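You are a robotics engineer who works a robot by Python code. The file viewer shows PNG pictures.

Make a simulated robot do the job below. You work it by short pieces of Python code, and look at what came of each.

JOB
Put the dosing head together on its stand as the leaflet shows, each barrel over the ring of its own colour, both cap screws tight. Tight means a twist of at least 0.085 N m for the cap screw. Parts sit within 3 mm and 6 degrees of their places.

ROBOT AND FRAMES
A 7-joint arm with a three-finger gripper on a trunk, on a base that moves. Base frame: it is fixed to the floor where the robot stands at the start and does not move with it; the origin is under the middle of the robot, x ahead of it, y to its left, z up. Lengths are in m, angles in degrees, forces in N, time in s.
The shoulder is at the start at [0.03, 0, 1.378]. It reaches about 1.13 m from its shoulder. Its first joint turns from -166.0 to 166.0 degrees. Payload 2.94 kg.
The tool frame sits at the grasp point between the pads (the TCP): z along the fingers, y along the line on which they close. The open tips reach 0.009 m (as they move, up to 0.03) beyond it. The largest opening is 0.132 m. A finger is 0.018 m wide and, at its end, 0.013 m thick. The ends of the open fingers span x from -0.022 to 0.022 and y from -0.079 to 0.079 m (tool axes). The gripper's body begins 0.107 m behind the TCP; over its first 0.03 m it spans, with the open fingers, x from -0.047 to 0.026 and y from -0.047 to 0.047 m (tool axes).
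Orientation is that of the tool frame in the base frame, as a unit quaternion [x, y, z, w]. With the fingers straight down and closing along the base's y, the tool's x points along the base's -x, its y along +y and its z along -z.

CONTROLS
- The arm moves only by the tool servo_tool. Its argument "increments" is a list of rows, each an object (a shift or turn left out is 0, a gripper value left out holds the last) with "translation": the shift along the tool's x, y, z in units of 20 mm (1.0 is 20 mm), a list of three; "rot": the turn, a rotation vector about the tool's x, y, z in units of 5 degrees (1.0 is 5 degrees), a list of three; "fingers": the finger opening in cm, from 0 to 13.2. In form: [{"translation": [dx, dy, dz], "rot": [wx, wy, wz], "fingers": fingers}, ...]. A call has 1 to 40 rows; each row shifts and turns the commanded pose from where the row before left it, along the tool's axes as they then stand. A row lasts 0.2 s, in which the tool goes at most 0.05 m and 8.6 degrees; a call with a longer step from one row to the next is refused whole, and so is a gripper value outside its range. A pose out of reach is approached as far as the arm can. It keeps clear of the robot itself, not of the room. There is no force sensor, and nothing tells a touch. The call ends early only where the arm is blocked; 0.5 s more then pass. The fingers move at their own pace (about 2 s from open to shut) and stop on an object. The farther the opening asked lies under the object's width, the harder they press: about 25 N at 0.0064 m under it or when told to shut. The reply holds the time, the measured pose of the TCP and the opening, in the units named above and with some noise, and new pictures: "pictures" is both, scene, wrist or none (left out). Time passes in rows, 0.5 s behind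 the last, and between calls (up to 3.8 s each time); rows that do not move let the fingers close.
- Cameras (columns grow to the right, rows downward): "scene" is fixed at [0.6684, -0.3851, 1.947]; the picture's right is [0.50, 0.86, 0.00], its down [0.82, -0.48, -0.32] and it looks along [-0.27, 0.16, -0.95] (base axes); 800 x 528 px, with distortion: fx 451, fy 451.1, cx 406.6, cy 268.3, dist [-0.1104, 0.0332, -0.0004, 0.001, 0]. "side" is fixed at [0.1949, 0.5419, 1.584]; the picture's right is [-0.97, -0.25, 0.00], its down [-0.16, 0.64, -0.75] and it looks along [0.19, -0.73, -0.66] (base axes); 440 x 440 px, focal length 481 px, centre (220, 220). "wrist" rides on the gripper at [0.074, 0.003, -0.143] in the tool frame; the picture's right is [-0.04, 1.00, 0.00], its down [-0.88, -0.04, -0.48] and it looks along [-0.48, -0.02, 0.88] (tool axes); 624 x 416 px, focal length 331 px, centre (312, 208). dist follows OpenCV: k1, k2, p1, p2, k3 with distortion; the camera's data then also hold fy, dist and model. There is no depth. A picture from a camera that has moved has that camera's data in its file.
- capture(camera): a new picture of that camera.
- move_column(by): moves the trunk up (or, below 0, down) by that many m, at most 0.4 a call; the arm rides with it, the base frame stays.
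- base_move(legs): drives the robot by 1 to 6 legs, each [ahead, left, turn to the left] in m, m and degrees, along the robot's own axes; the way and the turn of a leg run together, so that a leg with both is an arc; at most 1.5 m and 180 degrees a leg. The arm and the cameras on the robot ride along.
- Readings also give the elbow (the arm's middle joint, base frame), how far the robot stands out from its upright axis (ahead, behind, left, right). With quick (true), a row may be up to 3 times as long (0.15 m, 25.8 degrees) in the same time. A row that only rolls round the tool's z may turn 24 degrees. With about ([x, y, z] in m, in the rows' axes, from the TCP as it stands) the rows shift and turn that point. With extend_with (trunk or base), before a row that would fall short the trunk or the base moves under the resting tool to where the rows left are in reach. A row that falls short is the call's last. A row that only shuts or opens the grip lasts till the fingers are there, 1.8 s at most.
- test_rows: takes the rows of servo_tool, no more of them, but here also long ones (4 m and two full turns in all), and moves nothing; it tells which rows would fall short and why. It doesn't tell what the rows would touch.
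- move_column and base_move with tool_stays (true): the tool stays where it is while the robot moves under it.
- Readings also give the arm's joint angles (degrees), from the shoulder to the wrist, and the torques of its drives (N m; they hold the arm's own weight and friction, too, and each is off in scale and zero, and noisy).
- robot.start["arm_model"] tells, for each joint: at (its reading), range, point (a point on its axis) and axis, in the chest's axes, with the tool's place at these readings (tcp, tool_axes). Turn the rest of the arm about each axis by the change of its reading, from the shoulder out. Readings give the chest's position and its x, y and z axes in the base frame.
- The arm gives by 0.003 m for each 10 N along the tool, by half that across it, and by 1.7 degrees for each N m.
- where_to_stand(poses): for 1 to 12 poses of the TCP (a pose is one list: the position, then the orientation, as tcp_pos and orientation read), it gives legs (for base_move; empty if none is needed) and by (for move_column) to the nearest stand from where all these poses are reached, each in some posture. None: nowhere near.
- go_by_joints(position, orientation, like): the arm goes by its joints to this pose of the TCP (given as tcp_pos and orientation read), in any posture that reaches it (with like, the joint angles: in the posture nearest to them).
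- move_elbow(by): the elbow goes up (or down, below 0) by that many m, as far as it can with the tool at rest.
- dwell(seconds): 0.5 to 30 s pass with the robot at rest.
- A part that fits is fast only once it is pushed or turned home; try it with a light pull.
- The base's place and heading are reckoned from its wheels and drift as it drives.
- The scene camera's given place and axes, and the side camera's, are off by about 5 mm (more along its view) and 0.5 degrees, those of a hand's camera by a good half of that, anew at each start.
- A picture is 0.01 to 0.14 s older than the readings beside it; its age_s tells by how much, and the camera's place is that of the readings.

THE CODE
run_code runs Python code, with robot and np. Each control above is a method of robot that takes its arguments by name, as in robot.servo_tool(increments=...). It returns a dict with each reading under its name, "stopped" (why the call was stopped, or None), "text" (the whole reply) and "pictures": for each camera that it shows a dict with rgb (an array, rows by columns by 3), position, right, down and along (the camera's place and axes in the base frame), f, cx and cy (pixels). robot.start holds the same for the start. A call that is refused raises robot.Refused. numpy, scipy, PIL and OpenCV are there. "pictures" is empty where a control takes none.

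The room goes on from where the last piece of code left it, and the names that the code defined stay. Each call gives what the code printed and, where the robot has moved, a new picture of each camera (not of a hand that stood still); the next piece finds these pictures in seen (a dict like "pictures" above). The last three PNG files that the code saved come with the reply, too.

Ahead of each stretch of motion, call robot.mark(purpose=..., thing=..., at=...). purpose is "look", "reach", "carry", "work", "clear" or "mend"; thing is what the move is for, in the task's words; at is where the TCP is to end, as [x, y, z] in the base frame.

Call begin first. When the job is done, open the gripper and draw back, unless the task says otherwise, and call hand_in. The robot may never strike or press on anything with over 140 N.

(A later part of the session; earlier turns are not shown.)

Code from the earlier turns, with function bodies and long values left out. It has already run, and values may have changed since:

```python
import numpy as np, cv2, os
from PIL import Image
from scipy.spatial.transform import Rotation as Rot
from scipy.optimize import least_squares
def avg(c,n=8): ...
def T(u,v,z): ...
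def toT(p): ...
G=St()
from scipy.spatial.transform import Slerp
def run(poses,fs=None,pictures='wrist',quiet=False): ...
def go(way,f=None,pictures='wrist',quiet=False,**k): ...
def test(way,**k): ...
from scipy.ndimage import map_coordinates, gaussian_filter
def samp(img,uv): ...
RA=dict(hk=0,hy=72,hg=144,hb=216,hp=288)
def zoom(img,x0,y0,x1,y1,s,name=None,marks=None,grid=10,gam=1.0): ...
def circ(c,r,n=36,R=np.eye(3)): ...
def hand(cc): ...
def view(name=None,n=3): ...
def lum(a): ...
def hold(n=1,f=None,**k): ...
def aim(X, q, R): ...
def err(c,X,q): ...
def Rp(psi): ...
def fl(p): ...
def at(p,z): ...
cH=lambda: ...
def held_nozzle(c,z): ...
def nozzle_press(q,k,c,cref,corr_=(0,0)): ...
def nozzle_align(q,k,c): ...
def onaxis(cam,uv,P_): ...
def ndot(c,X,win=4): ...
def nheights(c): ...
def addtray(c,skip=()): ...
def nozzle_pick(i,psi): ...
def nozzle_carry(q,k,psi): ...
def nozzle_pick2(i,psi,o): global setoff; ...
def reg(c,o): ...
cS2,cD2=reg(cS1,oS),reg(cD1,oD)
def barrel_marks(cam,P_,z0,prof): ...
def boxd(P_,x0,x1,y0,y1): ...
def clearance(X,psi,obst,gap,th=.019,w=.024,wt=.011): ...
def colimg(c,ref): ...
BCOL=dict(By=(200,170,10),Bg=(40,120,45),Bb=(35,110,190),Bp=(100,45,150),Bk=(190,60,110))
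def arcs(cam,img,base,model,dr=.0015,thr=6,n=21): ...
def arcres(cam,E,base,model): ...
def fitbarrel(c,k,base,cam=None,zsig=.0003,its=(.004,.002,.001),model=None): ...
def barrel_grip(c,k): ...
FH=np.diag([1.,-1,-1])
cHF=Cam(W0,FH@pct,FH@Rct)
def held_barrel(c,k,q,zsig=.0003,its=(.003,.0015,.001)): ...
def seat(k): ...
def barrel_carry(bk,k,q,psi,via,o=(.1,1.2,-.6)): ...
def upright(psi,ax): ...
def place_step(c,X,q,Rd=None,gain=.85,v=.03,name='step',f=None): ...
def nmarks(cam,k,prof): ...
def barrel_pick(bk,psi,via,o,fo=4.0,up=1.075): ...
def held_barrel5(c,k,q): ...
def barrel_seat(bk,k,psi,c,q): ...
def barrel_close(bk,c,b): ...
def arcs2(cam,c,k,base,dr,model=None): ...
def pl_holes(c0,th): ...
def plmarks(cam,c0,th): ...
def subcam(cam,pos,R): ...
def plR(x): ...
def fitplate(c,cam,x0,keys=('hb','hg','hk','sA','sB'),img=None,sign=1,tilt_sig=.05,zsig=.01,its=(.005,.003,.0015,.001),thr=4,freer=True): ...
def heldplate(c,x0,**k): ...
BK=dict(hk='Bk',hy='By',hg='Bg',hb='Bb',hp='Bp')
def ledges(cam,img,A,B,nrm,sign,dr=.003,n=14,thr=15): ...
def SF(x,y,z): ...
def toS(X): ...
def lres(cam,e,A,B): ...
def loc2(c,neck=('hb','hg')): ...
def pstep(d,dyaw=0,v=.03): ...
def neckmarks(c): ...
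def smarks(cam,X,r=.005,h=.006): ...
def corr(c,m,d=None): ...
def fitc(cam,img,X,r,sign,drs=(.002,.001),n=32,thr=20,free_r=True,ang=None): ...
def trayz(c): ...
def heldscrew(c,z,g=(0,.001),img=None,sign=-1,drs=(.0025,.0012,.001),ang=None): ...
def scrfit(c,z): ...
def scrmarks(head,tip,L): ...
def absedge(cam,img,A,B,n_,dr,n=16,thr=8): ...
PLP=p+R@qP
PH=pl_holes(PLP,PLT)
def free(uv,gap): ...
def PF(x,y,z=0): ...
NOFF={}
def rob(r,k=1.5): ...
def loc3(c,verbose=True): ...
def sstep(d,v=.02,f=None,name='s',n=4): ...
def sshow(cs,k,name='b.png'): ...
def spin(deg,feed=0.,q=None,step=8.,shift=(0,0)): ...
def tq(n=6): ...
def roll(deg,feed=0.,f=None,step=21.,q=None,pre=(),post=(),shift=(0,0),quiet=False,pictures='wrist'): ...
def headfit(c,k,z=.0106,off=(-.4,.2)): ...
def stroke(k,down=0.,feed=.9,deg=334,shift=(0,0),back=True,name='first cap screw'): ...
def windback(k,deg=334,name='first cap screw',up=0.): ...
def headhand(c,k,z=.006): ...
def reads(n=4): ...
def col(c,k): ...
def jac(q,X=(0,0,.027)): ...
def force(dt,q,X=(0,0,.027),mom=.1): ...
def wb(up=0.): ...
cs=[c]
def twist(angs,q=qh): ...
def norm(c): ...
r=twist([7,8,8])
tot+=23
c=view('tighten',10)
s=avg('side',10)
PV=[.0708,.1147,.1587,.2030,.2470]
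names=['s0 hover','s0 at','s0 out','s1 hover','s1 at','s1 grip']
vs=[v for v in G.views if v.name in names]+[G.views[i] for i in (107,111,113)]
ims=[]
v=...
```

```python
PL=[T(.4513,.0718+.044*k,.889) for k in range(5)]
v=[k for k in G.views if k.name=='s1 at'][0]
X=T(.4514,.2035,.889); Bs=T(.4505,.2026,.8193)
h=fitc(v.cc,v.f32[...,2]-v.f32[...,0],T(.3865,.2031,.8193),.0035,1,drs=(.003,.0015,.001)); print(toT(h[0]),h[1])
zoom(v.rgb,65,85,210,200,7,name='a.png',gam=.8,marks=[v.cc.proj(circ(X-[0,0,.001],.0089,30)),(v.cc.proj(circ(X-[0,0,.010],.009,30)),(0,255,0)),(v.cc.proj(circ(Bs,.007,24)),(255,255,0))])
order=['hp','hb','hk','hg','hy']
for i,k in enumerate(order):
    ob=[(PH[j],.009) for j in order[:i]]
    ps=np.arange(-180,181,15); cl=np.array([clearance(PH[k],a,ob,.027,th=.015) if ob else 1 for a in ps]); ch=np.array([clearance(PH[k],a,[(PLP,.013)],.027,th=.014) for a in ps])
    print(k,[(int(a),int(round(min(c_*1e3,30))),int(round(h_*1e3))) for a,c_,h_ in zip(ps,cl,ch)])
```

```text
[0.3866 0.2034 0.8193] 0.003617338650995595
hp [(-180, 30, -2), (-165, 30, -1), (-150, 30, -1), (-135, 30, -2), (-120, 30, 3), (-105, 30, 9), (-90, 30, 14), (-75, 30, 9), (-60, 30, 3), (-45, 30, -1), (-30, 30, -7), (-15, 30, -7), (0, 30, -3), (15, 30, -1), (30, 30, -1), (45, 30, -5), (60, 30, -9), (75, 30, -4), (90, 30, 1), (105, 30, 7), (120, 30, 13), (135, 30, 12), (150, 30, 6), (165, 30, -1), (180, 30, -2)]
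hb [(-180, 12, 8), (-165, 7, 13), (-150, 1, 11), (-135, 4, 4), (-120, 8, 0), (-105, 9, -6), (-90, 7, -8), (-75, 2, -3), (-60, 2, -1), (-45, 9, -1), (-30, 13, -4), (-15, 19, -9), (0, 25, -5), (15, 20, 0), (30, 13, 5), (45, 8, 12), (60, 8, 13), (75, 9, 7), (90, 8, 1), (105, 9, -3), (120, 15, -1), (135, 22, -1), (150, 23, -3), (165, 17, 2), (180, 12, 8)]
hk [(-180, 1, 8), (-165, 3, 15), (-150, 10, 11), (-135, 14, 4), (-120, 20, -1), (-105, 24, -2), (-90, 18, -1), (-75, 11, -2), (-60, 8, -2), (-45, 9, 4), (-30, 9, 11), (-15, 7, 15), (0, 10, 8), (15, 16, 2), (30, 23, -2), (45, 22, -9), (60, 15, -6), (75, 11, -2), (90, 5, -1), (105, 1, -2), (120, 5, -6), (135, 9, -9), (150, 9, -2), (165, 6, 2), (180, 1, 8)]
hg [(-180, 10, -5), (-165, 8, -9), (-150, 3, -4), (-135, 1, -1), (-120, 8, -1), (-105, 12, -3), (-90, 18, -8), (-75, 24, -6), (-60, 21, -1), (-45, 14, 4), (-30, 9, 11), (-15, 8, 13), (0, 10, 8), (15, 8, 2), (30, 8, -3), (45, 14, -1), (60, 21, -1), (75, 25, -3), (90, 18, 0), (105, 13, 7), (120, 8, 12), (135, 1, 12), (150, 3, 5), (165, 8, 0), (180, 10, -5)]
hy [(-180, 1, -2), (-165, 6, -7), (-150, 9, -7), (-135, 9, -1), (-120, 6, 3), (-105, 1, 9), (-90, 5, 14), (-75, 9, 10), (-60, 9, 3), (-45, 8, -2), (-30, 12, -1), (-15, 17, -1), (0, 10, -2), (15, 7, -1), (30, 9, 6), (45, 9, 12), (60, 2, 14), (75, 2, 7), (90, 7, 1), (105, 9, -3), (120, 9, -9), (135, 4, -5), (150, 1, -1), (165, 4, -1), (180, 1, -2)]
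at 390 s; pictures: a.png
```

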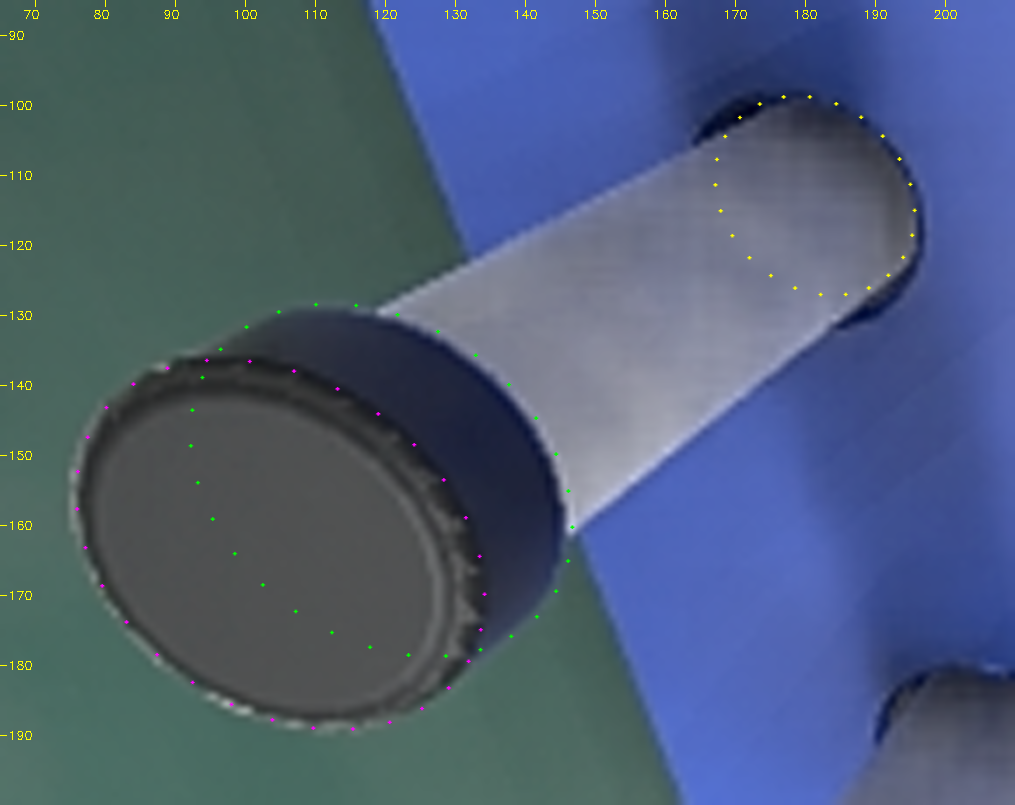

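```python
qp=np.array([0,.0005,.0195]); OFF=T(-.2,-1.2,0)*1e-3
R0_=Rp(-85); tg=aim(PL[0],qp,R0_)-OFF; hov=tg+[0,0,.017]
way=[(G.p+[0,0,.04],G.R),(T(.43,.0,1.075),Rp(-80)),(at(hov,1.02),R0_),(hov,R0_)]
test(way)
robot.mark(purpose='clear',thing='second cap screw',at=[float(x) for x in G.p+[0,0,.04]])
hold(1,2.7,quiet=True,pictures='none')
robot.mark(purpose='reach',thing='first plunger',at=[float(x) for x in tg])
r=go(way,v=.16,w=40,blend=.035)
c=view('P0 hover',5)
def capfit(c,z,g=(0,0)):
    h=fitc(cHF,lum(c.f32),FH@np.array([g[0],g[1],z]),.0076,-1,drs=(.003,.0012,.0007),thr=6); X=FH@h[0]
    print('cap in hand',np.round(X*1e3,2),'r',round(h[1]*1e3,2),'rms',round(h[2],2),len(h[3])); return X,h[3]
p,R=hand(c.cc); X,e=capfit(c,p[2]-.889)
zoom(c.rgb,270,120,370,220,7,name='b.png',gam=.7,marks=[e])
```

```text
every row is in reach
t=394.7 stop=None hand=[0.4507 0.0692 0.9246] hand-cmd=[-0.3 -3.7 -0.9] rot=[-0.14  0.3   0.59] tiltz=[-0.3  -0.14] read-hand=[-1.3  1.3 -0.3] gap=0.0268 q=[-12.2, 10.5, 37.9, 104.2, 0.1, 27.5, 111.4] tau=[0.13, -20.67, -18.28, -8.56, 0.09, 0.01, 0.01]
cap in hand [ 1.99  1.44 35.63] r 7.93 rms 0.28 30
at 395 s; pictures: scene, wrist, side, b.png
```

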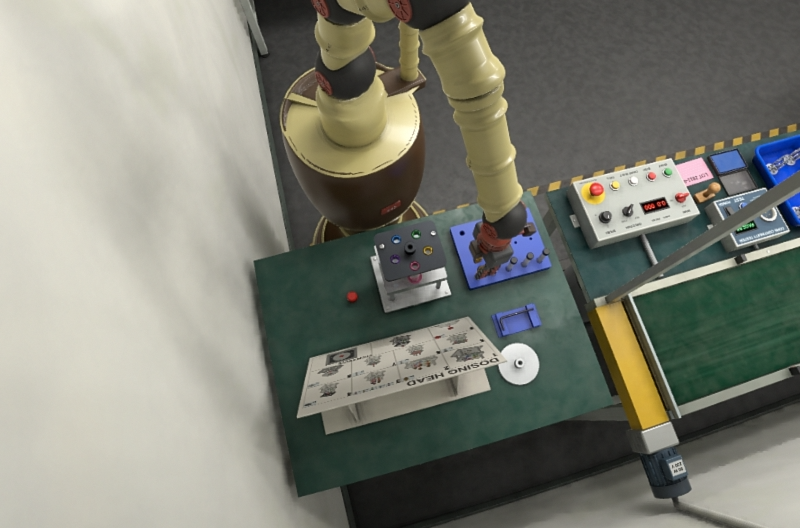

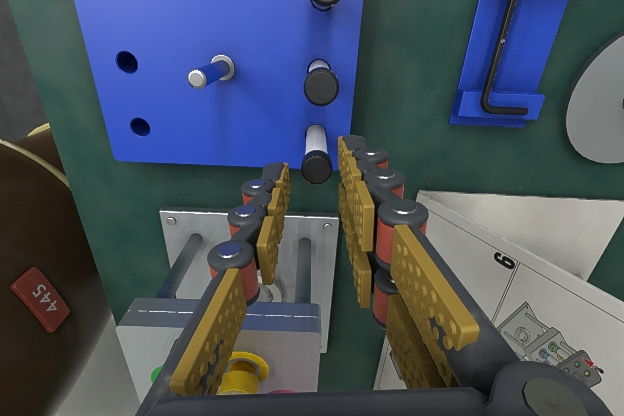

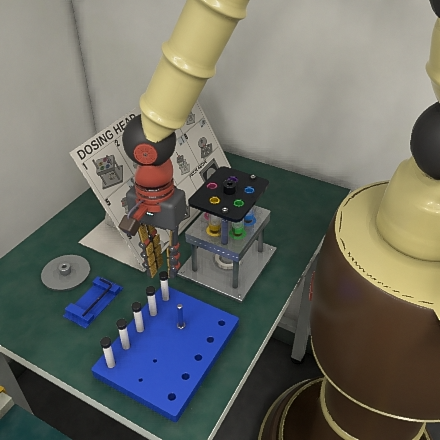

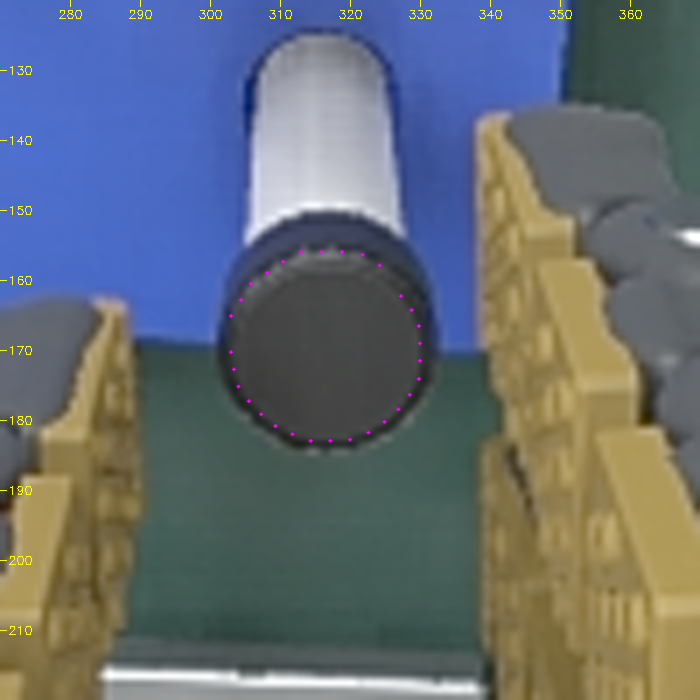

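```python
tg=G.p+G.R@np.array([.0010,.0003,0]); tg[2]=.9085+.0003
r=go([(tg,None)],v=.04,quiet=True); c=view('P0 at',3); p,R=hand(c.cc); X,e=capfit(c,p[2]-.889)
if abs(X[0])<.0016 and abs(X[1]-.0005)<.002:
    r=hold(3,0.,quiet=True); c=view('P0 grip',3); print(r['finger_gap'],r['joint torques']); capfit(c,p[2]-.889)
    robot.mark(purpose='carry',thing='first plunger',at=[float(x) for x in at(PH['hp'],1.11)])
    r=go([(G.p+[0,0,.05],None)],v=.07); c=view('P0 out',6); capfit(c,p[2]-.889)
zoom(c.rgb,270,100,370,220,7,name='b.png',gam=.7)
sP=avg('side',10); zoom(sP['rgb'],135,225,195,310,10,name='a.png',gam=.8)
```

```text
cap in hand [ 0.49  1.05 19.2 ] r 7.98 rms 0.29 32
0.0169 [-0.09, -21.28, -18.21, -8.04, 0.05, 0.0, -0.05]
cap in hand [ 0.26  0.22 19.2 ] r 7.99 rms 0.3 32
t=399.0 stop=None hand=[0.4491 0.0742 0.9607] hand-cmd=[-2.1  0.2  1.9] rot=[-0.16  0.41  0.05] tiltz=[-0.41 -0.16] read-hand=[-0.7 -0.5 -0.4] gap=0.0169 q=[-12.6, 7.5, 35.9, 105.2, 0.0, 31.6, 112.3] tau=[0.77, -19.46, -18.75, -9.06, 0.13, 0.06, -0.03]
cap in hand [ 0.27  0.22 19.2 ] r 7.99 rms 0.32 32
at 399 s; pictures: scene, wrist, side, b.png, a.png
```

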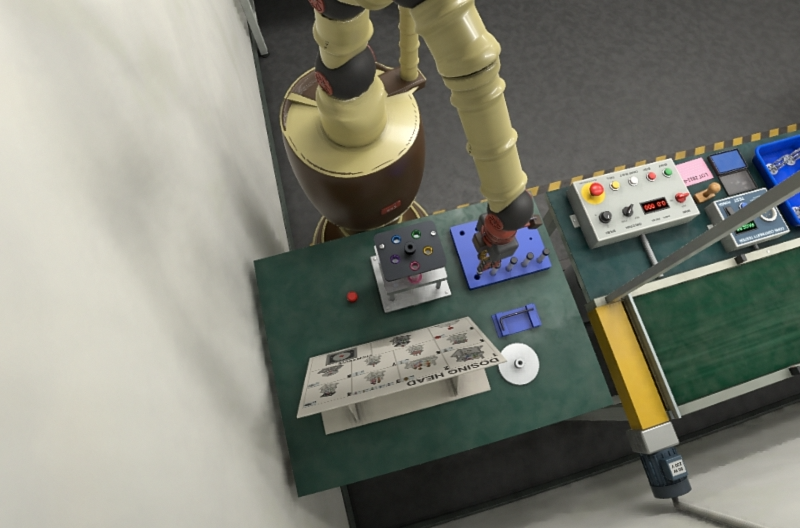

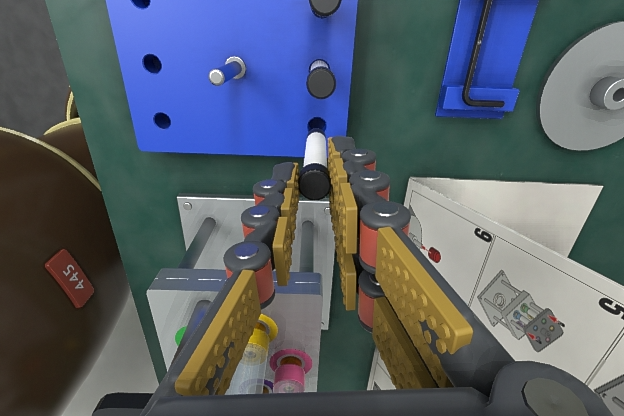

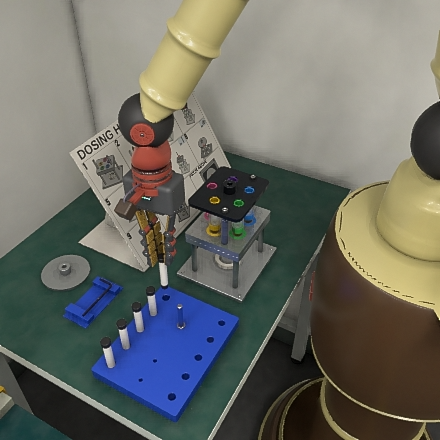

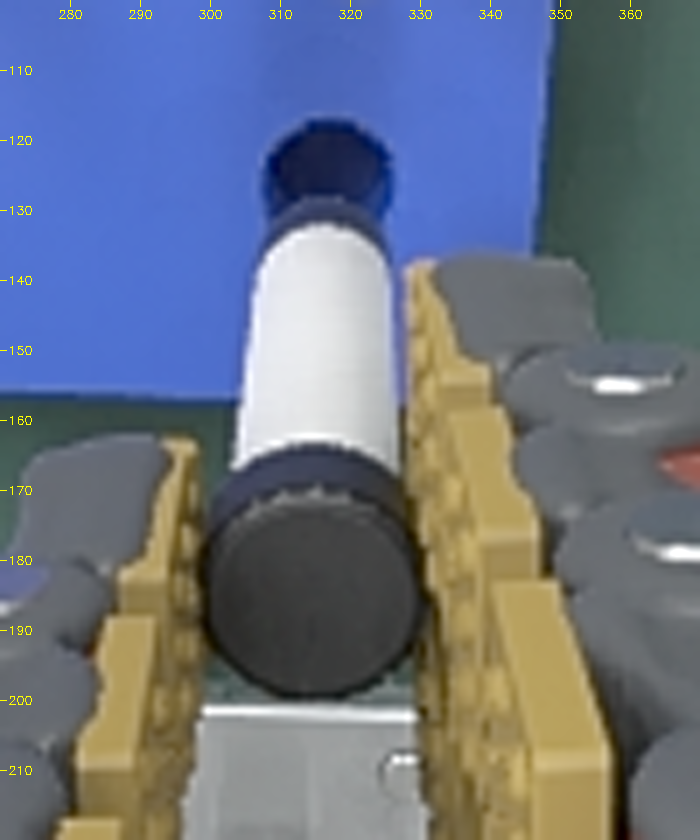

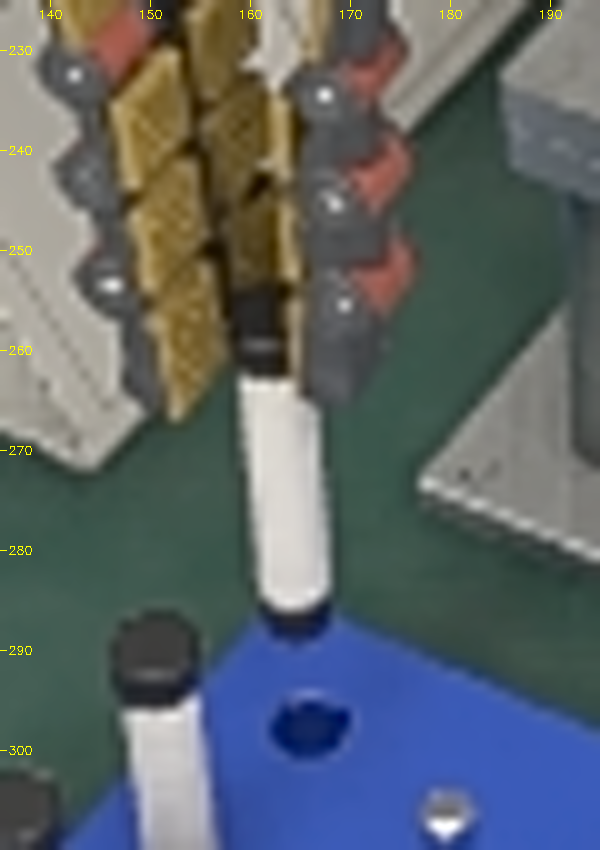

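```python
p,R=hand(c.cc)
def nearpt(cam,z,r,xy=(0,.0003)):
    C=p+R@np.array([xy[0],xy[1],z]); P_=cam.proj(circ(C,r,90)); return P_[P_[:,1].argmax()]
L_=lum(sP['f32'])
for x in (161.5,164.3,164.8): 
    ys=np.arange(256,294,.1); pr=samp(L_,np.c_[np.full_like(ys,x),ys]); g=np.gradient(gaussian_filter(pr,3)); print(x,ys[g.argmax()],ys[g.argmin()])
B_=sP['f32'][...,2]; ys=np.arange(287.3,293,.1); pr=samp(B_,np.c_[np.full_like(ys,164.7),ys]); print('seal end',ys[np.gradient(gaussian_filter(pr,3)).argmax()])
for z,r in ((.0293,.009),(.095,.007),(.098,.007),(.104,.007),(.107,.007)): print(z,np.round(nearpt(cD2,z,r),2))
def plfit(c,zw=.097,rb=None,show=False):
    """white body's sides and lower end -> axis point at the white end (hand frame)"""
    cam=cH(); img=c.f32.min(2); pts=[]; ends=[]
    for y in np.arange(140,163,1.):
        xs=np.arange(296,336,.1); pr=samp(img,np.c_[xs,np.full_like(xs,y)]); g=np.gradient(gaussian_filter(pr,4))
        m=(xs>300)&(xs<313); a=xs[m][g[m].argmax()]; m=(xs>320)&(xs<330); b=xs[m][g[m].argmin()]; pts+=[(a,y,-1),(b,y,1)]
    pts=np.array(pts); xc=np.polyval(np.polyfit(pts[:,1],pts[:,0],1),136)
    for x in np.arange(xc-6,xc+6.1,1.):
        ys=np.arange(124,142,.1); pr=samp(img,np.c_[np.full_like(ys,x),ys]); g=np.gradient(gaussian_filter(pr,4)); ends.append((x,ys[g.argmax()]))
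    ends=np.array(ends); A=c.cap
    def f(x):
        B=np.array([x[0],x[1],zw]); a=(B-A)/np.linalg.norm(B-A); r=[]
        for u,v,s in pts:
            d=cam.ray(np.array([u,v])); n=np.cross(d,a); n/=np.linalg.norm(n); r.append((abs((cam.pos-A)@n)-x[2])*1500)
        for u,v in ends:
            d=cam.ray(np.array([u,v])); t=((B-cam.pos)@a)/(d@a); r.append((np.linalg.norm(cam.pos+t*d-B)-x[2])*1400)
        return np.array(r)
    s=least_squares(f,[0,.0005,.007],loss='soft_l1',f_scale=.3,x_scale=1e-3); B=np.array([s.x[0],s.x[1],zw]); a=(B-A)/(B-A)[2]
    print('white end',np.round(B*1e3,2),'r',round(s.x[2]*1e3,2),'med',round(np.median(abs(s.fun)),2),'lean deg',np.round(np.degrees(a[:2]),2))
    if show: zoom(c.rgb,290,115,340,205,9,name='b.png',gam=.8,marks=[pts[:,:2],(ends,(255,0,0)),(cam.proj(circ(B+a*.008,s.x[2],30)),(0,255,0))])
    return B,a
c.cap=np.array([0,.0002,.0193]); B,a=plfit(c,show=True)
```

```text
161.5 263.0000000000016 285.0000000000066
164.3 263.0000000000016 286.0000000000068
164.8 265.00000000000205 286.0000000000068
seal end 289.1000000000004
0.0293 [161.48 263.89]
0.095 [164.4  286.38]
0.098 [164.53 287.39]
0.104 [164.77 289.4 ]
0.107 [164.89 290.4 ]
white end [-0.9   1.85 97.  ] r 7.03 med 0.14 lean deg [-0.66  1.22]
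at 399 s; pictures: b.png
```

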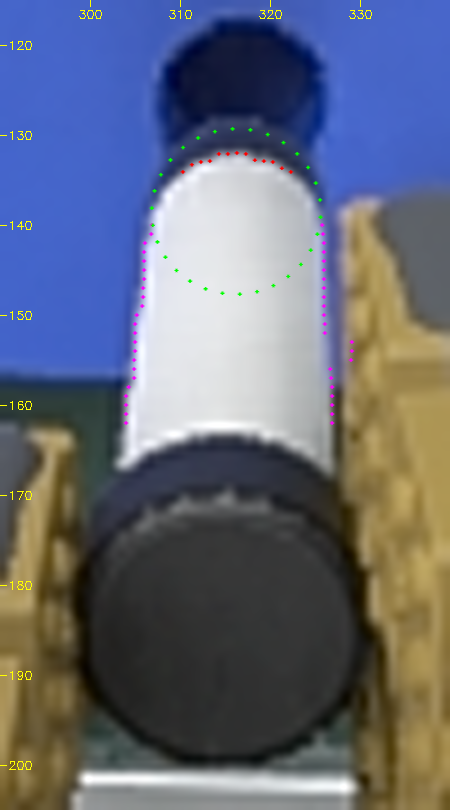

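```python
def edgepos(t,pr,sign,m=None):
    g=np.gradient(gaussian_filter(pr*sign,4)); gg=g if m is None else np.where(m,g,-1e9); j=gg.argmax(); a=b=j
    while a>0 and g[a-1]>.35*g[j]: a-=1
    while b<len(g)-1 and g[b+1]>.35*g[j]: b+=1
    w=g[a:b+1]-.35*g[j]; return (w*t[a:b+1]).sum()/w.sum()
def plfit(c,show=False,verbose=True):
    cam=cH(); img=c.f32[...,2]*.5+c.f32.min(2)*.5 if False else c.f32.min(2); pts=[]; ends=[]; A=c.cap; zw=A[2]+.078
    for y in np.arange(141,163,1.):
        xs=np.arange(294,338,.1); pr=samp(img,np.c_[xs,np.full_like(xs,y)])
        a=edgepos(xs,pr,1,(xs>299)&(xs<312)); b=edgepos(xs,pr,-1,(xs>a+17)&(xs<a+24)); pts+=[(a,y,-1),(b,y,1)]
    pts=np.array(pts); xc=np.polyval(np.polyfit(pts[:,1],pts[:,0],1),136)
    for x in np.arange(xc-6,xc+6.1,1.):
        ys=np.arange(124,144,.1); pr=samp(img,np.c_[np.full_like(ys,x),ys]); ends.append((x,edgepos(ys,pr,1,(ys>127)&(ys<141))))
    ends=np.array(ends)
    def f(x):
        B=np.array([x[0],x[1],zw]); a=(B-A)/np.linalg.norm(B-A); r=[(x[2]-.007)*3000]
        for u,v,s in pts:
            d=cam.ray(np.array([u,v])); n=np.cross(d,a); n/=np.linalg.norm(n); r.append((abs((cam.pos-A)@n)-x[2])*1500)
        for u,v in ends:
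            d=cam.ray(np.array([u,v])); t=((B-cam.pos)@a)/(d@a); r.append((np.linalg.norm(cam.pos+t*d-B)-x[2])*1400)
        return np.array(r)
    s=least_squares(f,[0,.0005,.007],loss='cauchy',f_scale=.3,x_scale=1e-3); B=np.array([s.x[0],s.x[1],zw]); a=(B-A)/(B-A)[2]
    if verbose: print('white end',np.round(B*1e3,2),'r',round(s.x[2]*1e3,2),'med',round(np.median(abs(s.fun)),2),'lean deg',np.round(np.degrees(a[:2]),2))
    if show: zoom(c.rgb,290,115,340,205,9,name='b.png',gam=.8,marks=[pts[:,:2],(ends,(255,0,0)),(cam.proj(circ(B+a*.009,s.x[2],30)),(0,255,0))])
    return B+a*.009,a
def righted(psi,a):
    a=a/np.linalg.norm(a); return Rp(psi)@Rot.from_rotvec(np.cross(a,[0,0,1.])).as_matrix()
qt,a=plfit(c); cap=c.cap; print(qt)
k='hp'; Rt=righted(-90,a); print(toT(Rt@a))
NK={j:at(PH[j],1.000) for j in RA}
tg=aim(NK[k]+[0,0,.006],qt,Rt)-OFF
way=[(at(G.p,1.08),G.R),(T(.447,.02,1.142),Rt),(at(tg,1.142),Rt),(tg,Rt)]
test(way)
robot.mark(purpose='carry',thing='first plunger',at=[float(x) for x in tg-[0,0,.062]])
r=go(way,v=.15,blend=.03)
c=view('hp hover',6); loc3(c); c.cap=cap; plfit(c); err(c,NK[k],qt)
def pshow(cs,k,name='b.png'):
    Image.fromarray(np.hstack([np.vstack([zoom(c.rgb,296,116,338,156,10,gam=.6,grid=0),zoom(c.rgb,296,116,338,156,10,gam=.6,marks=[(cH().proj(circ(qt,.007,24)),(255,255,0)),(c.cc.proj(circ(NK[k],.0097,30)),(0,255,0)),c.cc.proj(circ(NK[k],.0073,30))])]) for c in cs])).save(name)
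pshow([c],k)
```

```text
white end [-0.94  1.78 97.3 ] r 6.99 med 0.1 lean deg [-0.69  1.16]
[-0.0011  0.002   0.1063]
[ 0.     -0.     -1.0003]
every row is in reach
t=402.5 stop=None hand=[ 0.4096 -0.1347  1.1128] hand-cmd=[-0.7 -1.8  0.5] rot=[-0.1   0.28  0.19] tiltz=[-1.44  0.59] read-hand=[-1.8  0.2 -0. ] gap=0.0169 q=[14.2, -13.7, 28.2, 117.7, 0.8, 49.1, 90.0] tau=[0.63, -11.96, -15.9, -11.44, 0.1, -0.08, -0.04]
loc3 {'F': 11, 'Bk': 13, 'L': 1, 'R': 0} {'hk': 24, 'hy': 24, 'hg': 24, 'hb': 24, 'hp': 11} d [-0.06  0.32  0.27] [ 0.03  0.01 -0.04] med 0.33 hand [ 0.4095 -0.1343  1.1131] tilt [-1.46  0.61] hand-cmd [-0.9  -1.44  0.76]
white end [-1.05  1.82 97.3 ] r 7.06 med 0.08 lean deg [-0.77  1.19]
part-target mm [-1.25 -0.38  6.77]
at 402 s; pictures: scene, wrist, side, b.png
```

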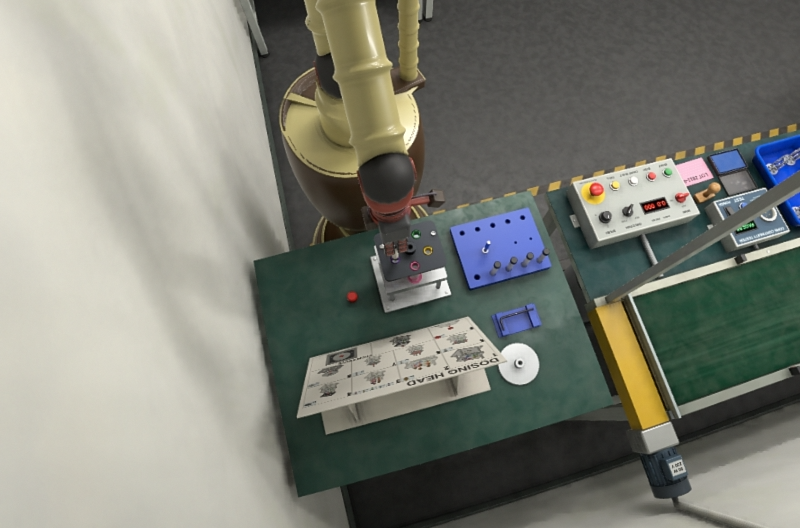

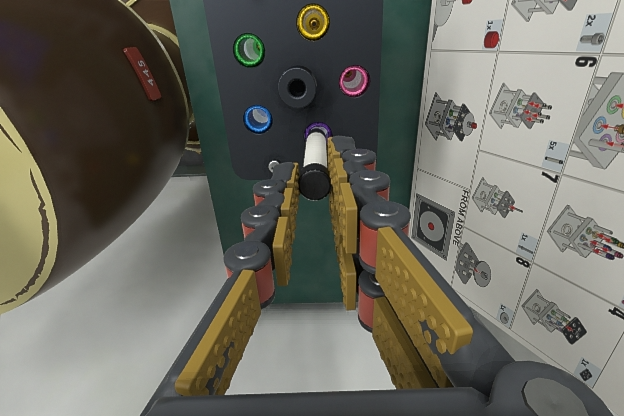

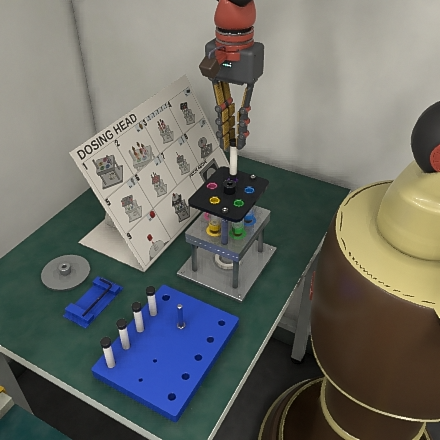

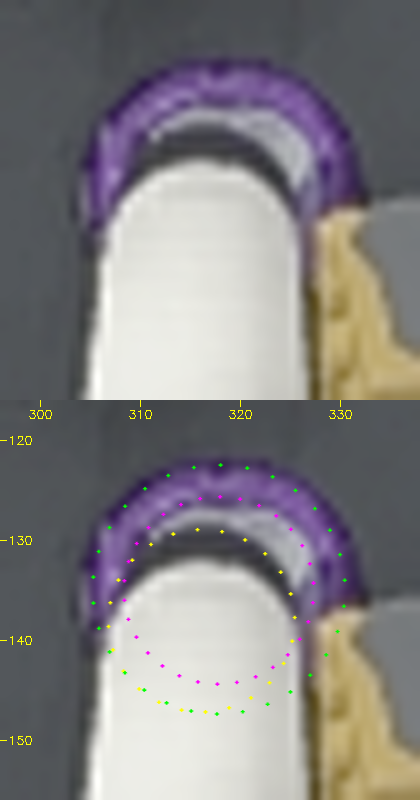

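```python
def pstep(d,k,v=.025,n=4):
    r=go([(G.p+T(*d)*1e-3,None)],None,v=v,quiet=True); c=view('p',n); p,R=loc3(c,False); c.tau=np.array(r['joint torques'])
    e=toT(p+R@qt-NK[k])*1e3; c.e=e; c.lag=toT(p-G.p)*1e3
    print(r['time'],r['stopped'],'tip-neck',np.round(e,2),'hand-cmd',np.round(c.lag,2),'axis',np.round(np.degrees(toT(R@a)[:2]),2),'gap',r['finger_gap'],r['joint torques']); return c
c=pstep([.5,.15,-5.],k); cs=[c]
if np.hypot(*c.e[:2])<.9:
    c=pstep([0,0,-9.],k); cs.append(c)
pshow(cs,k)
```

```text
403.2 None tip-neck [ 0.84 -0.23  2.09] hand-cmd [ 0.78 -1.54  1.09] axis [-0.34 -0.02] gap 0.0169 [-0.15, -12.25, -15.77, -11.48, 0.06, -0.03, 0.0]
404.5 None tip-neck [ 0.05 -0.23 -8.32] hand-cmd [-0.31 -1.5  -0.32] axis [-0.18 -0.04] gap 0.0169 [0.08, -12.61, -16.41, -10.92, 0.09, -0.01, -0.01]
at 404 s; pictures: scene, wrist, side, b.png
```

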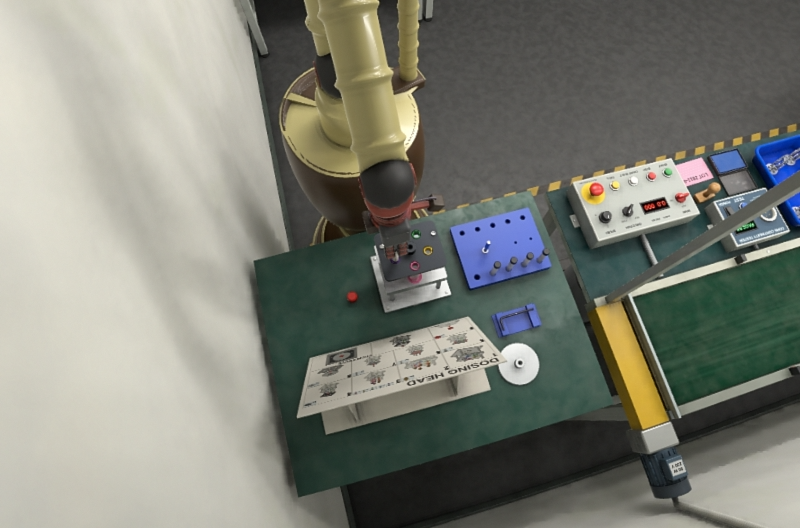

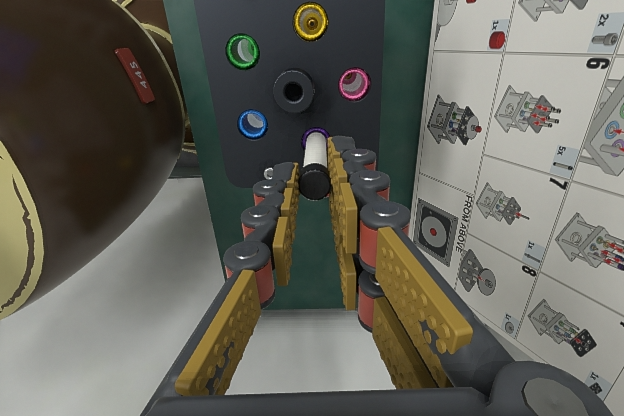

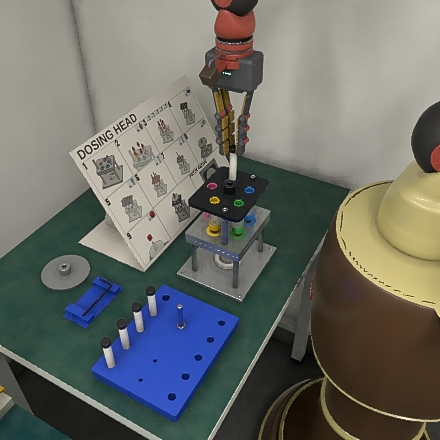

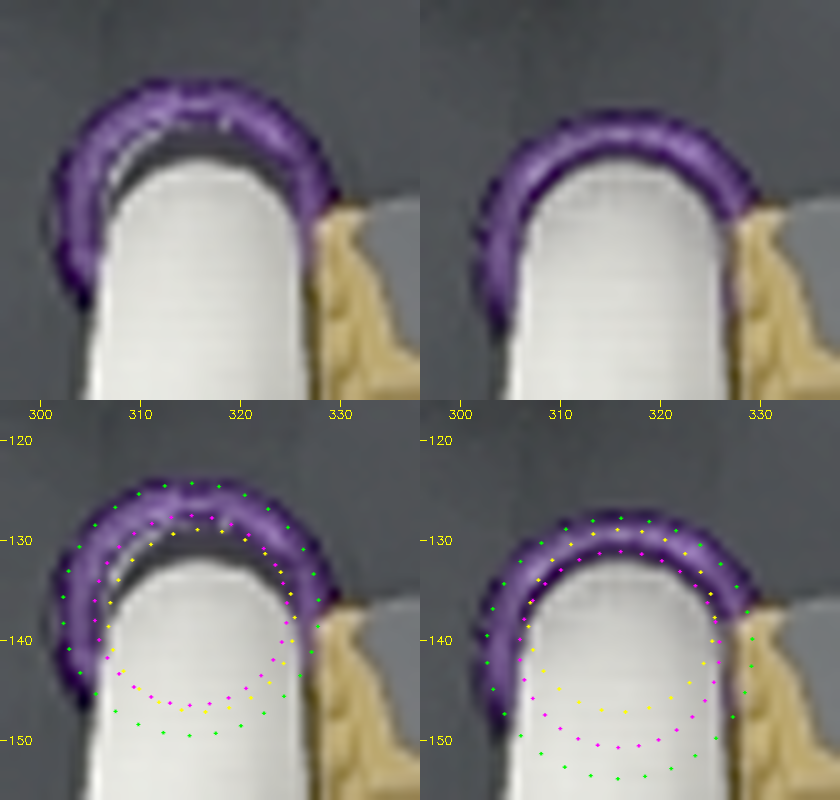

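```python
c=pstep([0,0,-36.],k,v=.05); cs=[c]
if c.lag[2]<1.8:
    c=pstep([0,0,-11.],k,v=.025); cs.append(c)
for c_ in cs: c_.cap=capfit(c_,cap[2])[0]
```

```text
405.9 None tip-neck [  0.19   0.48 -44.68] hand-cmd [ 0.1  -0.56 -0.68] axis [-0.33 -0.17] gap 0.0169 [-0.06, -12.98, -16.27, -10.23, 0.37, -0.18, -0.08]
407.1 None tip-neck [  0.29   0.15 -55.03] hand-cmd [ 0.21 -1.16 -0.03] axis [-0.33 -0.02] gap 0.0169 [-0.03, -12.84, -16.08, -10.56, 0.08, -0.03, 0.0]
cap in hand [ 0.43  0.18 19.3 ] r 8.02 rms 0.22 28
cap in hand [ 0.41  0.15 19.3 ] r 8.04 rms 0.18 26
at 407 s; pictures: scene, wrist, side
```

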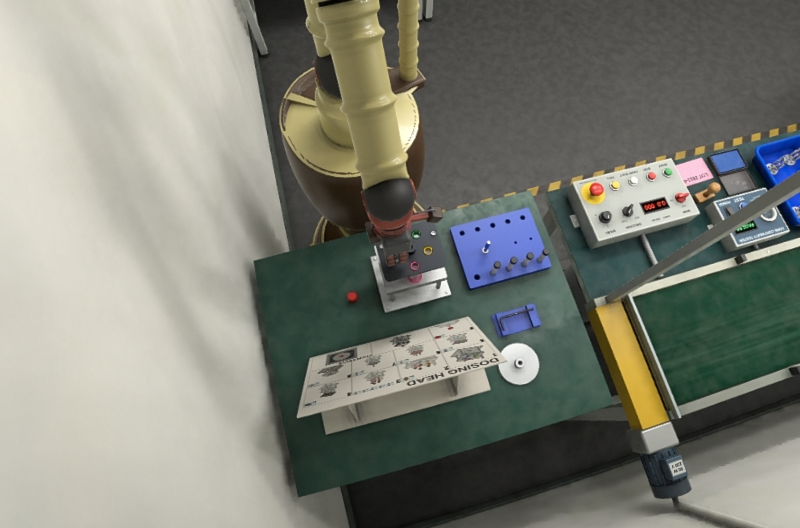

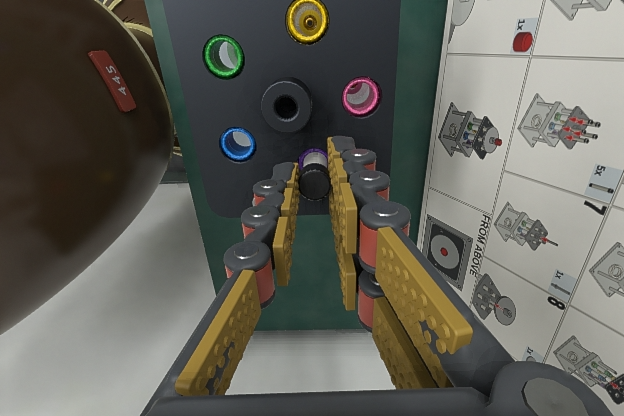

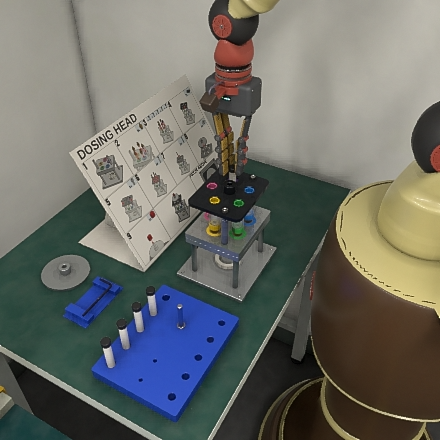

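```python
f0=c.tau
robot.mark(purpose='work',thing='first plunger (push home)',at=[float(x) for x in G.p-[0,0,.005]])
c=pstep([0,0,-5.],k,v=.015); print(force(c.tau-f0,c.q)); capfit(c,cap[2])
```

```text
408.1 None tip-neck [  0.73  -0.17 -56.27] hand-cmd [ 0.87 -1.35  3.72] axis [-0.45 -0.09] gap 0.0169 [0.04, -9.37, -12.44, -8.02, -0.02, -0.59, 0.01]
[  1.39  -0.39 -10.59  -0.01  -0.03  -0.01]
cap in hand [ 0.42  0.17 19.3 ] r 8.01 rms 0.22 29
at 408 s; pictures: scene, wrist, side
```

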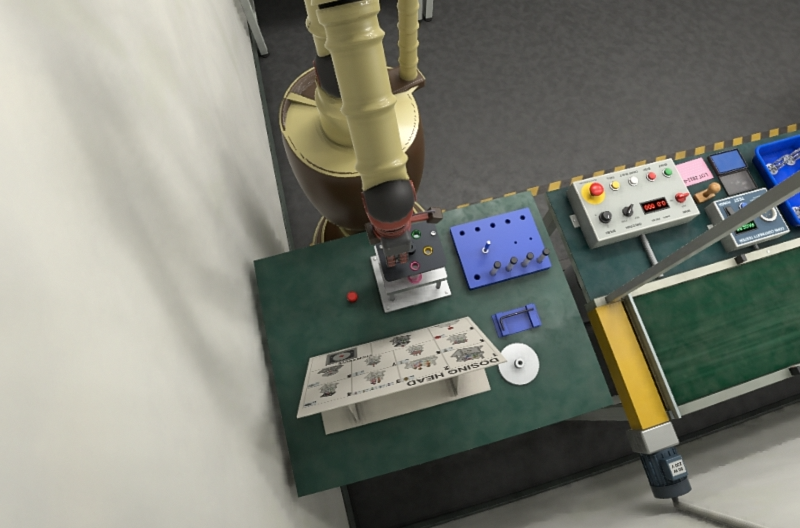

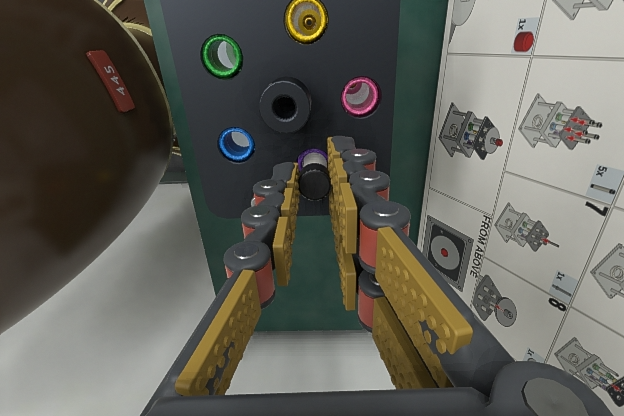

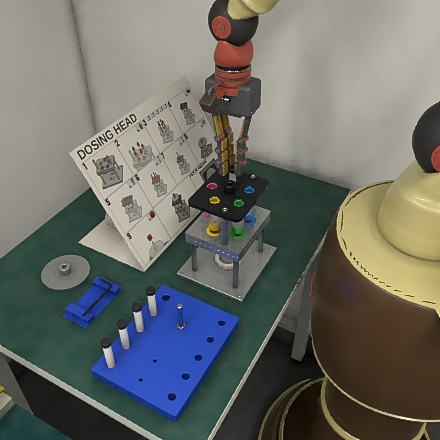

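```python
ORD=['first','second','third','fourth','fifth']
def next_plunger(i,psi,lag):
    R0_=Rp(psi); tg=aim(PL[i]-T(.4,.5,0)*1e-3,qp,R0_)-T(-.5,-1.8,0)*1e-3
    up=G.p+[0,0,lag*1e-3*.8]
    robot.mark(purpose='clear',thing=ORD[i-1]+' plunger',at=[float(x) for x in at(G.p,1.085)])
    run([(up,G.R),(up,G.R)],[None,2.6],quiet=True,pictures='none')
    mid=Rot.from_matrix(G.R); Rm=Slerp([0,1],Rot.from_matrix([G.R,R0_]))(.6).as_matrix()
    way=[(at(G.p,1.09),G.R),(T(.44,.02,1.085),Rm),(at(tg,1.0),R0_),(tg+[0,0,.025],R0_),(tg,R0_)]
    robot.mark(purpose='reach',thing=ORD[i]+' plunger',at=[float(x) for x in tg])
    r=go(way,v=.15,w=42,blend=.03)
    c=view('P%d at'%i,4); p,R=hand(c.cc); X,e=capfit(c,p[2]-.889); c.cap=X
    zoom(c.rgb,270,110,370,220,6,name='b.png',gam=.7,marks=[e]); return c
c=next_plunger(1,0,c.lag[2])
```

```text
t=413.1 stop=None hand=[0.4511 0.1175 0.9098] hand-cmd=[-0.3  0.9  1.3] rot=[0.07 0.27 0.24] tiltz=[-0.27  0.07] read-hand=[-1.4 -1.2  0.2] gap=0.0255 q=[-16.9, 13.8, 38.4, 100.1, 0.6, 27.5, 31.0] tau=[0.7, -22.37, -18.68, -8.17, 0.13, -0.09, -0.08]
cap in hand [-1.14 -0.68 20.82] r 7.74 rms 0.39 29
at 413 s; pictures: scene, wrist, side, b.png
```

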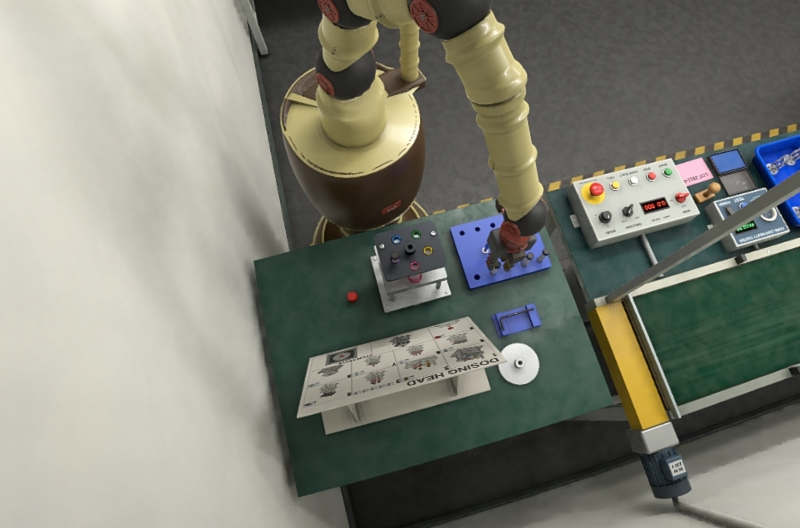

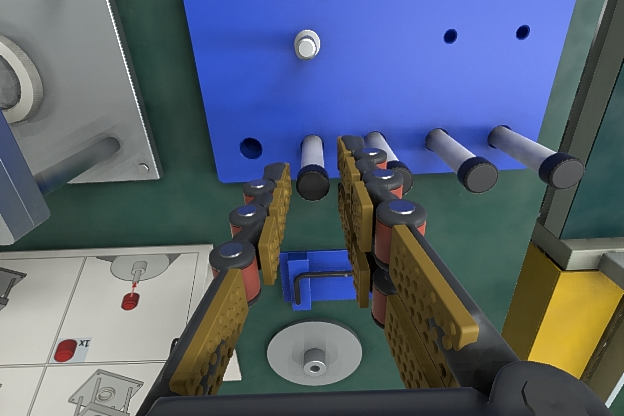

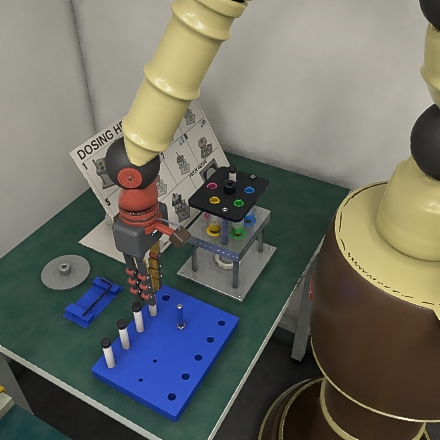

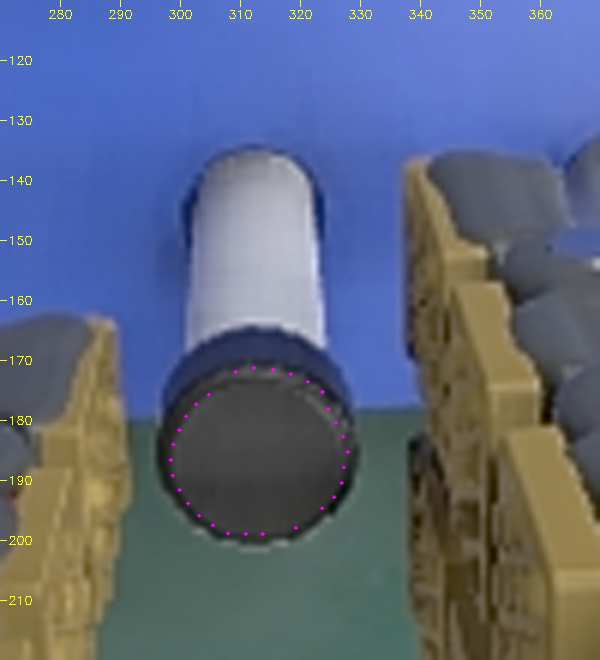

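```python
def grip_carry(i,k,psi,c,zc=1.150):
    global qt,a,cap
    X=c.cap; d=np.array([X[0]-.0002,X[1]-.0004,0])*.6
    p1=G.p+G.R@d
    r=run([(p1,G.R)]*4,[None,0.,0.,0.],quiet=True); c=view('P%d grip'%i,3); print('gap',r['finger_gap'])
    if not .015<r['finger_gap']<.019: return c
    Xg,e=capfit(c,X[2]); z=X[2]-(Xg[0]-.0003)/.45*.6; cap=np.array([0,Xg[1],z]); print('cap',cap)
    qt=cap+[0,0,.087]; Rt=Rp(psi); tg=aim(NK[k]+[0,0,.0075],qt,Rt)-OFF
    Rm=Slerp([0,1],Rot.from_matrix([G.R,Rt]))(.6).as_matrix()
    way=[(G.p+[0,0,.035],G.R),(at(G.p,1.04),G.R),(T(.44,.03,zc),Rm),(at(tg,zc),Rt),(tg,Rt)]
    robot.mark(purpose='carry',thing=ORD[i]+' plunger',at=[float(x) for x in tg-[0,0,.064]])
    r=go(way,v=.15,w=42,blend=.025)
    c=view(k+' hover',6); loc3(c); c.cap=cap; qt,a=plfit(c); c.e=err(c,NK[k],qt); pshow([c],k); return c
k='hb'; psi=50; c=grip_carry(1,k,psi,c)
```

```text
gap 0.0171
cap in hand [-0.7   0.61 20.82] r 7.94 rms 0.41 28
cap [0.     0.0006 0.0222]
t=418.9 stop=None hand=[ 0.3646 -0.1198  1.1184] hand-cmd=[-1.3 -1.1  1.7] rot=[-0.23  0.11  0.2 ] tiltz=[-0.11 -0.23] read-hand=[-2.4  0.1 -0.3] gap=0.0171 q=[11.1, -21.0, 28.9, 123.8, -0.1, 48.3, -46.4] tau=[0.3, -8.83, -14.79, -11.46, 0.09, 0.14, 0.02]
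loc3 {'F': 18, 'Bk': 7, 'L': 24, 'R': 0} {'hb': 13} d [-1.17 -0.12 -0.89] [ 0.02  0.08 -0.05] med 0.29 hand [ 0.3632 -0.1199  1.1174] tilt [-0.19 -0.24] hand-cmd [-2.64 -1.24  0.74]
white end [ -2.19  -0.46 100.15] r 7.16 med 0.09 lean deg [-1.61 -0.78]
part-target mm [-0.33  0.62  8.23]
at 419 s; pictures: scene, wrist, side, b.png
```

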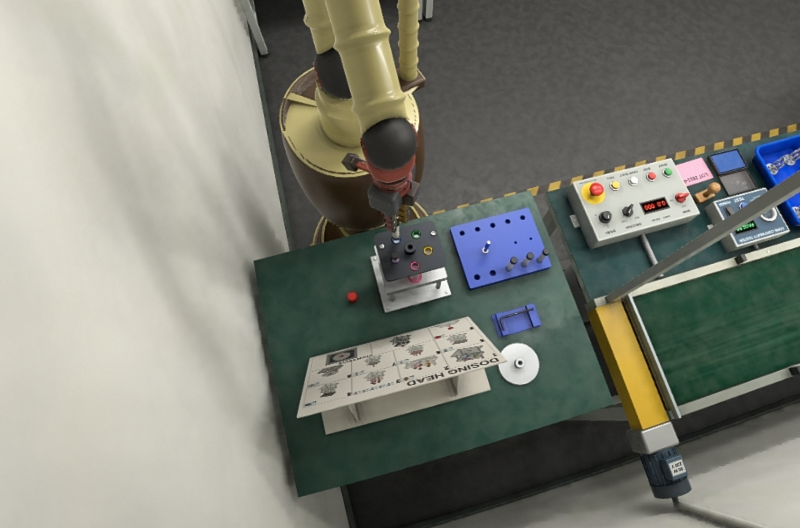

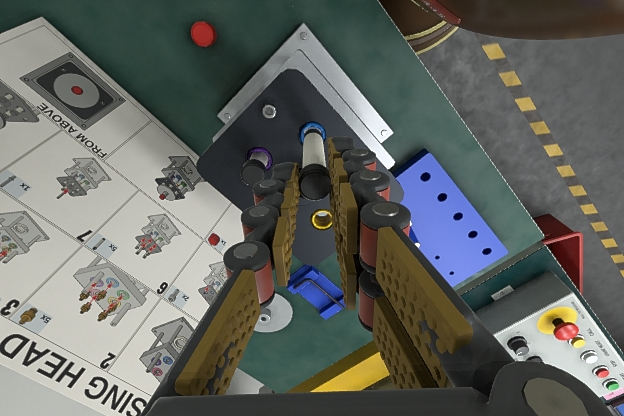

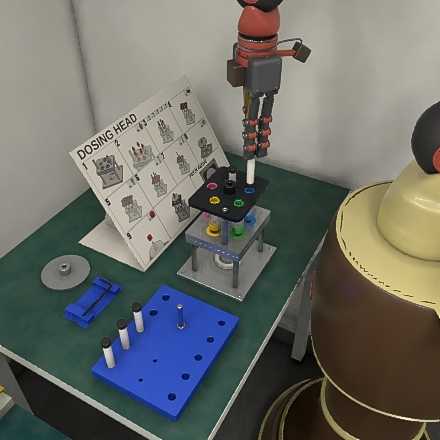

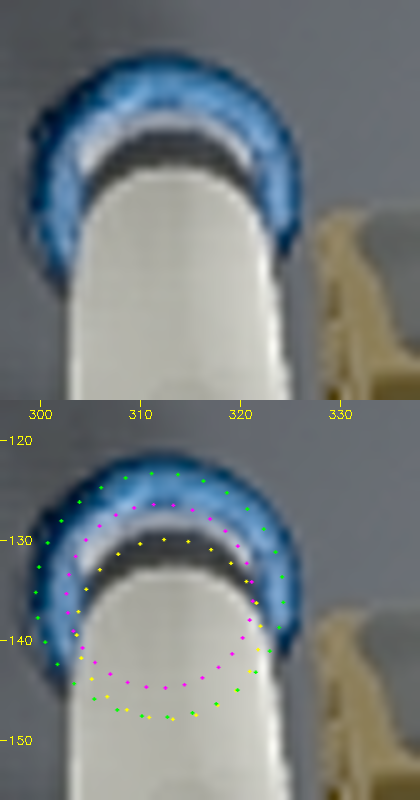

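```python
def align(c,k,psi,h=1.6,gain=.55):
    """right the plunger and bring its tip h mm over the neck"""
    p,R=hand(c.cc); dR=G.R.T@R      # actual relative to commanded
    w=np.cross(R@a/np.linalg.norm(a),[0,0,-1.]); Rn=Rot.from_rotvec(w*.85).as_matrix()@G.R
    e=toT(p+R@qt-NK[k])*1e3; tipc=G.p+G.R@qt
    g=lambda x: np.sign(x)*max(abs(x)*gain,abs(x)-1.1) if abs(x)>.25 else 0.
    pn=tipc-T(g(e[0]),g(e[1]),e[2]-h)*1e-3-Rn@qt
    r=go([(pn,Rn)],v=.025,w=8,quiet=True); c=view('p',4); p,R=loc3(c,False); c.tau=np.array(r['joint torques'])
    c.e=toT(p+R@qt-NK[k])*1e3; c.lag=toT(p-G.p)*1e3
    print(r['time'],r['stopped'],'tip-neck',np.round(c.e,2),'hand-cmd',np.round(c.lag,2),'axis',np.round(np.degrees(toT(R@a)[:2]),2),r['joint torques']); return c
cap=np.array([0,.0006,.0193]); c.cap=cap; qt,a=plfit(c); err(c,NK[k],qt)
c=align(c,k,psi); pshow([c],k)
```

```text
white end [-1.32 -0.41 97.3 ] r 7.11 med 0.08 lean deg [-0.97 -0.74]
part-target mm [-0.98 -0.08 11.09]
419.9 None tip-neck [0.82 0.56 1.25] hand-cmd [-1.85 -0.78  0.38] axis [0.4 0.1] [0.0, -9.45, -14.71, -11.33, -0.06, -0.03, -0.04]
at 420 s; pictures: scene, wrist, side, b.png
```

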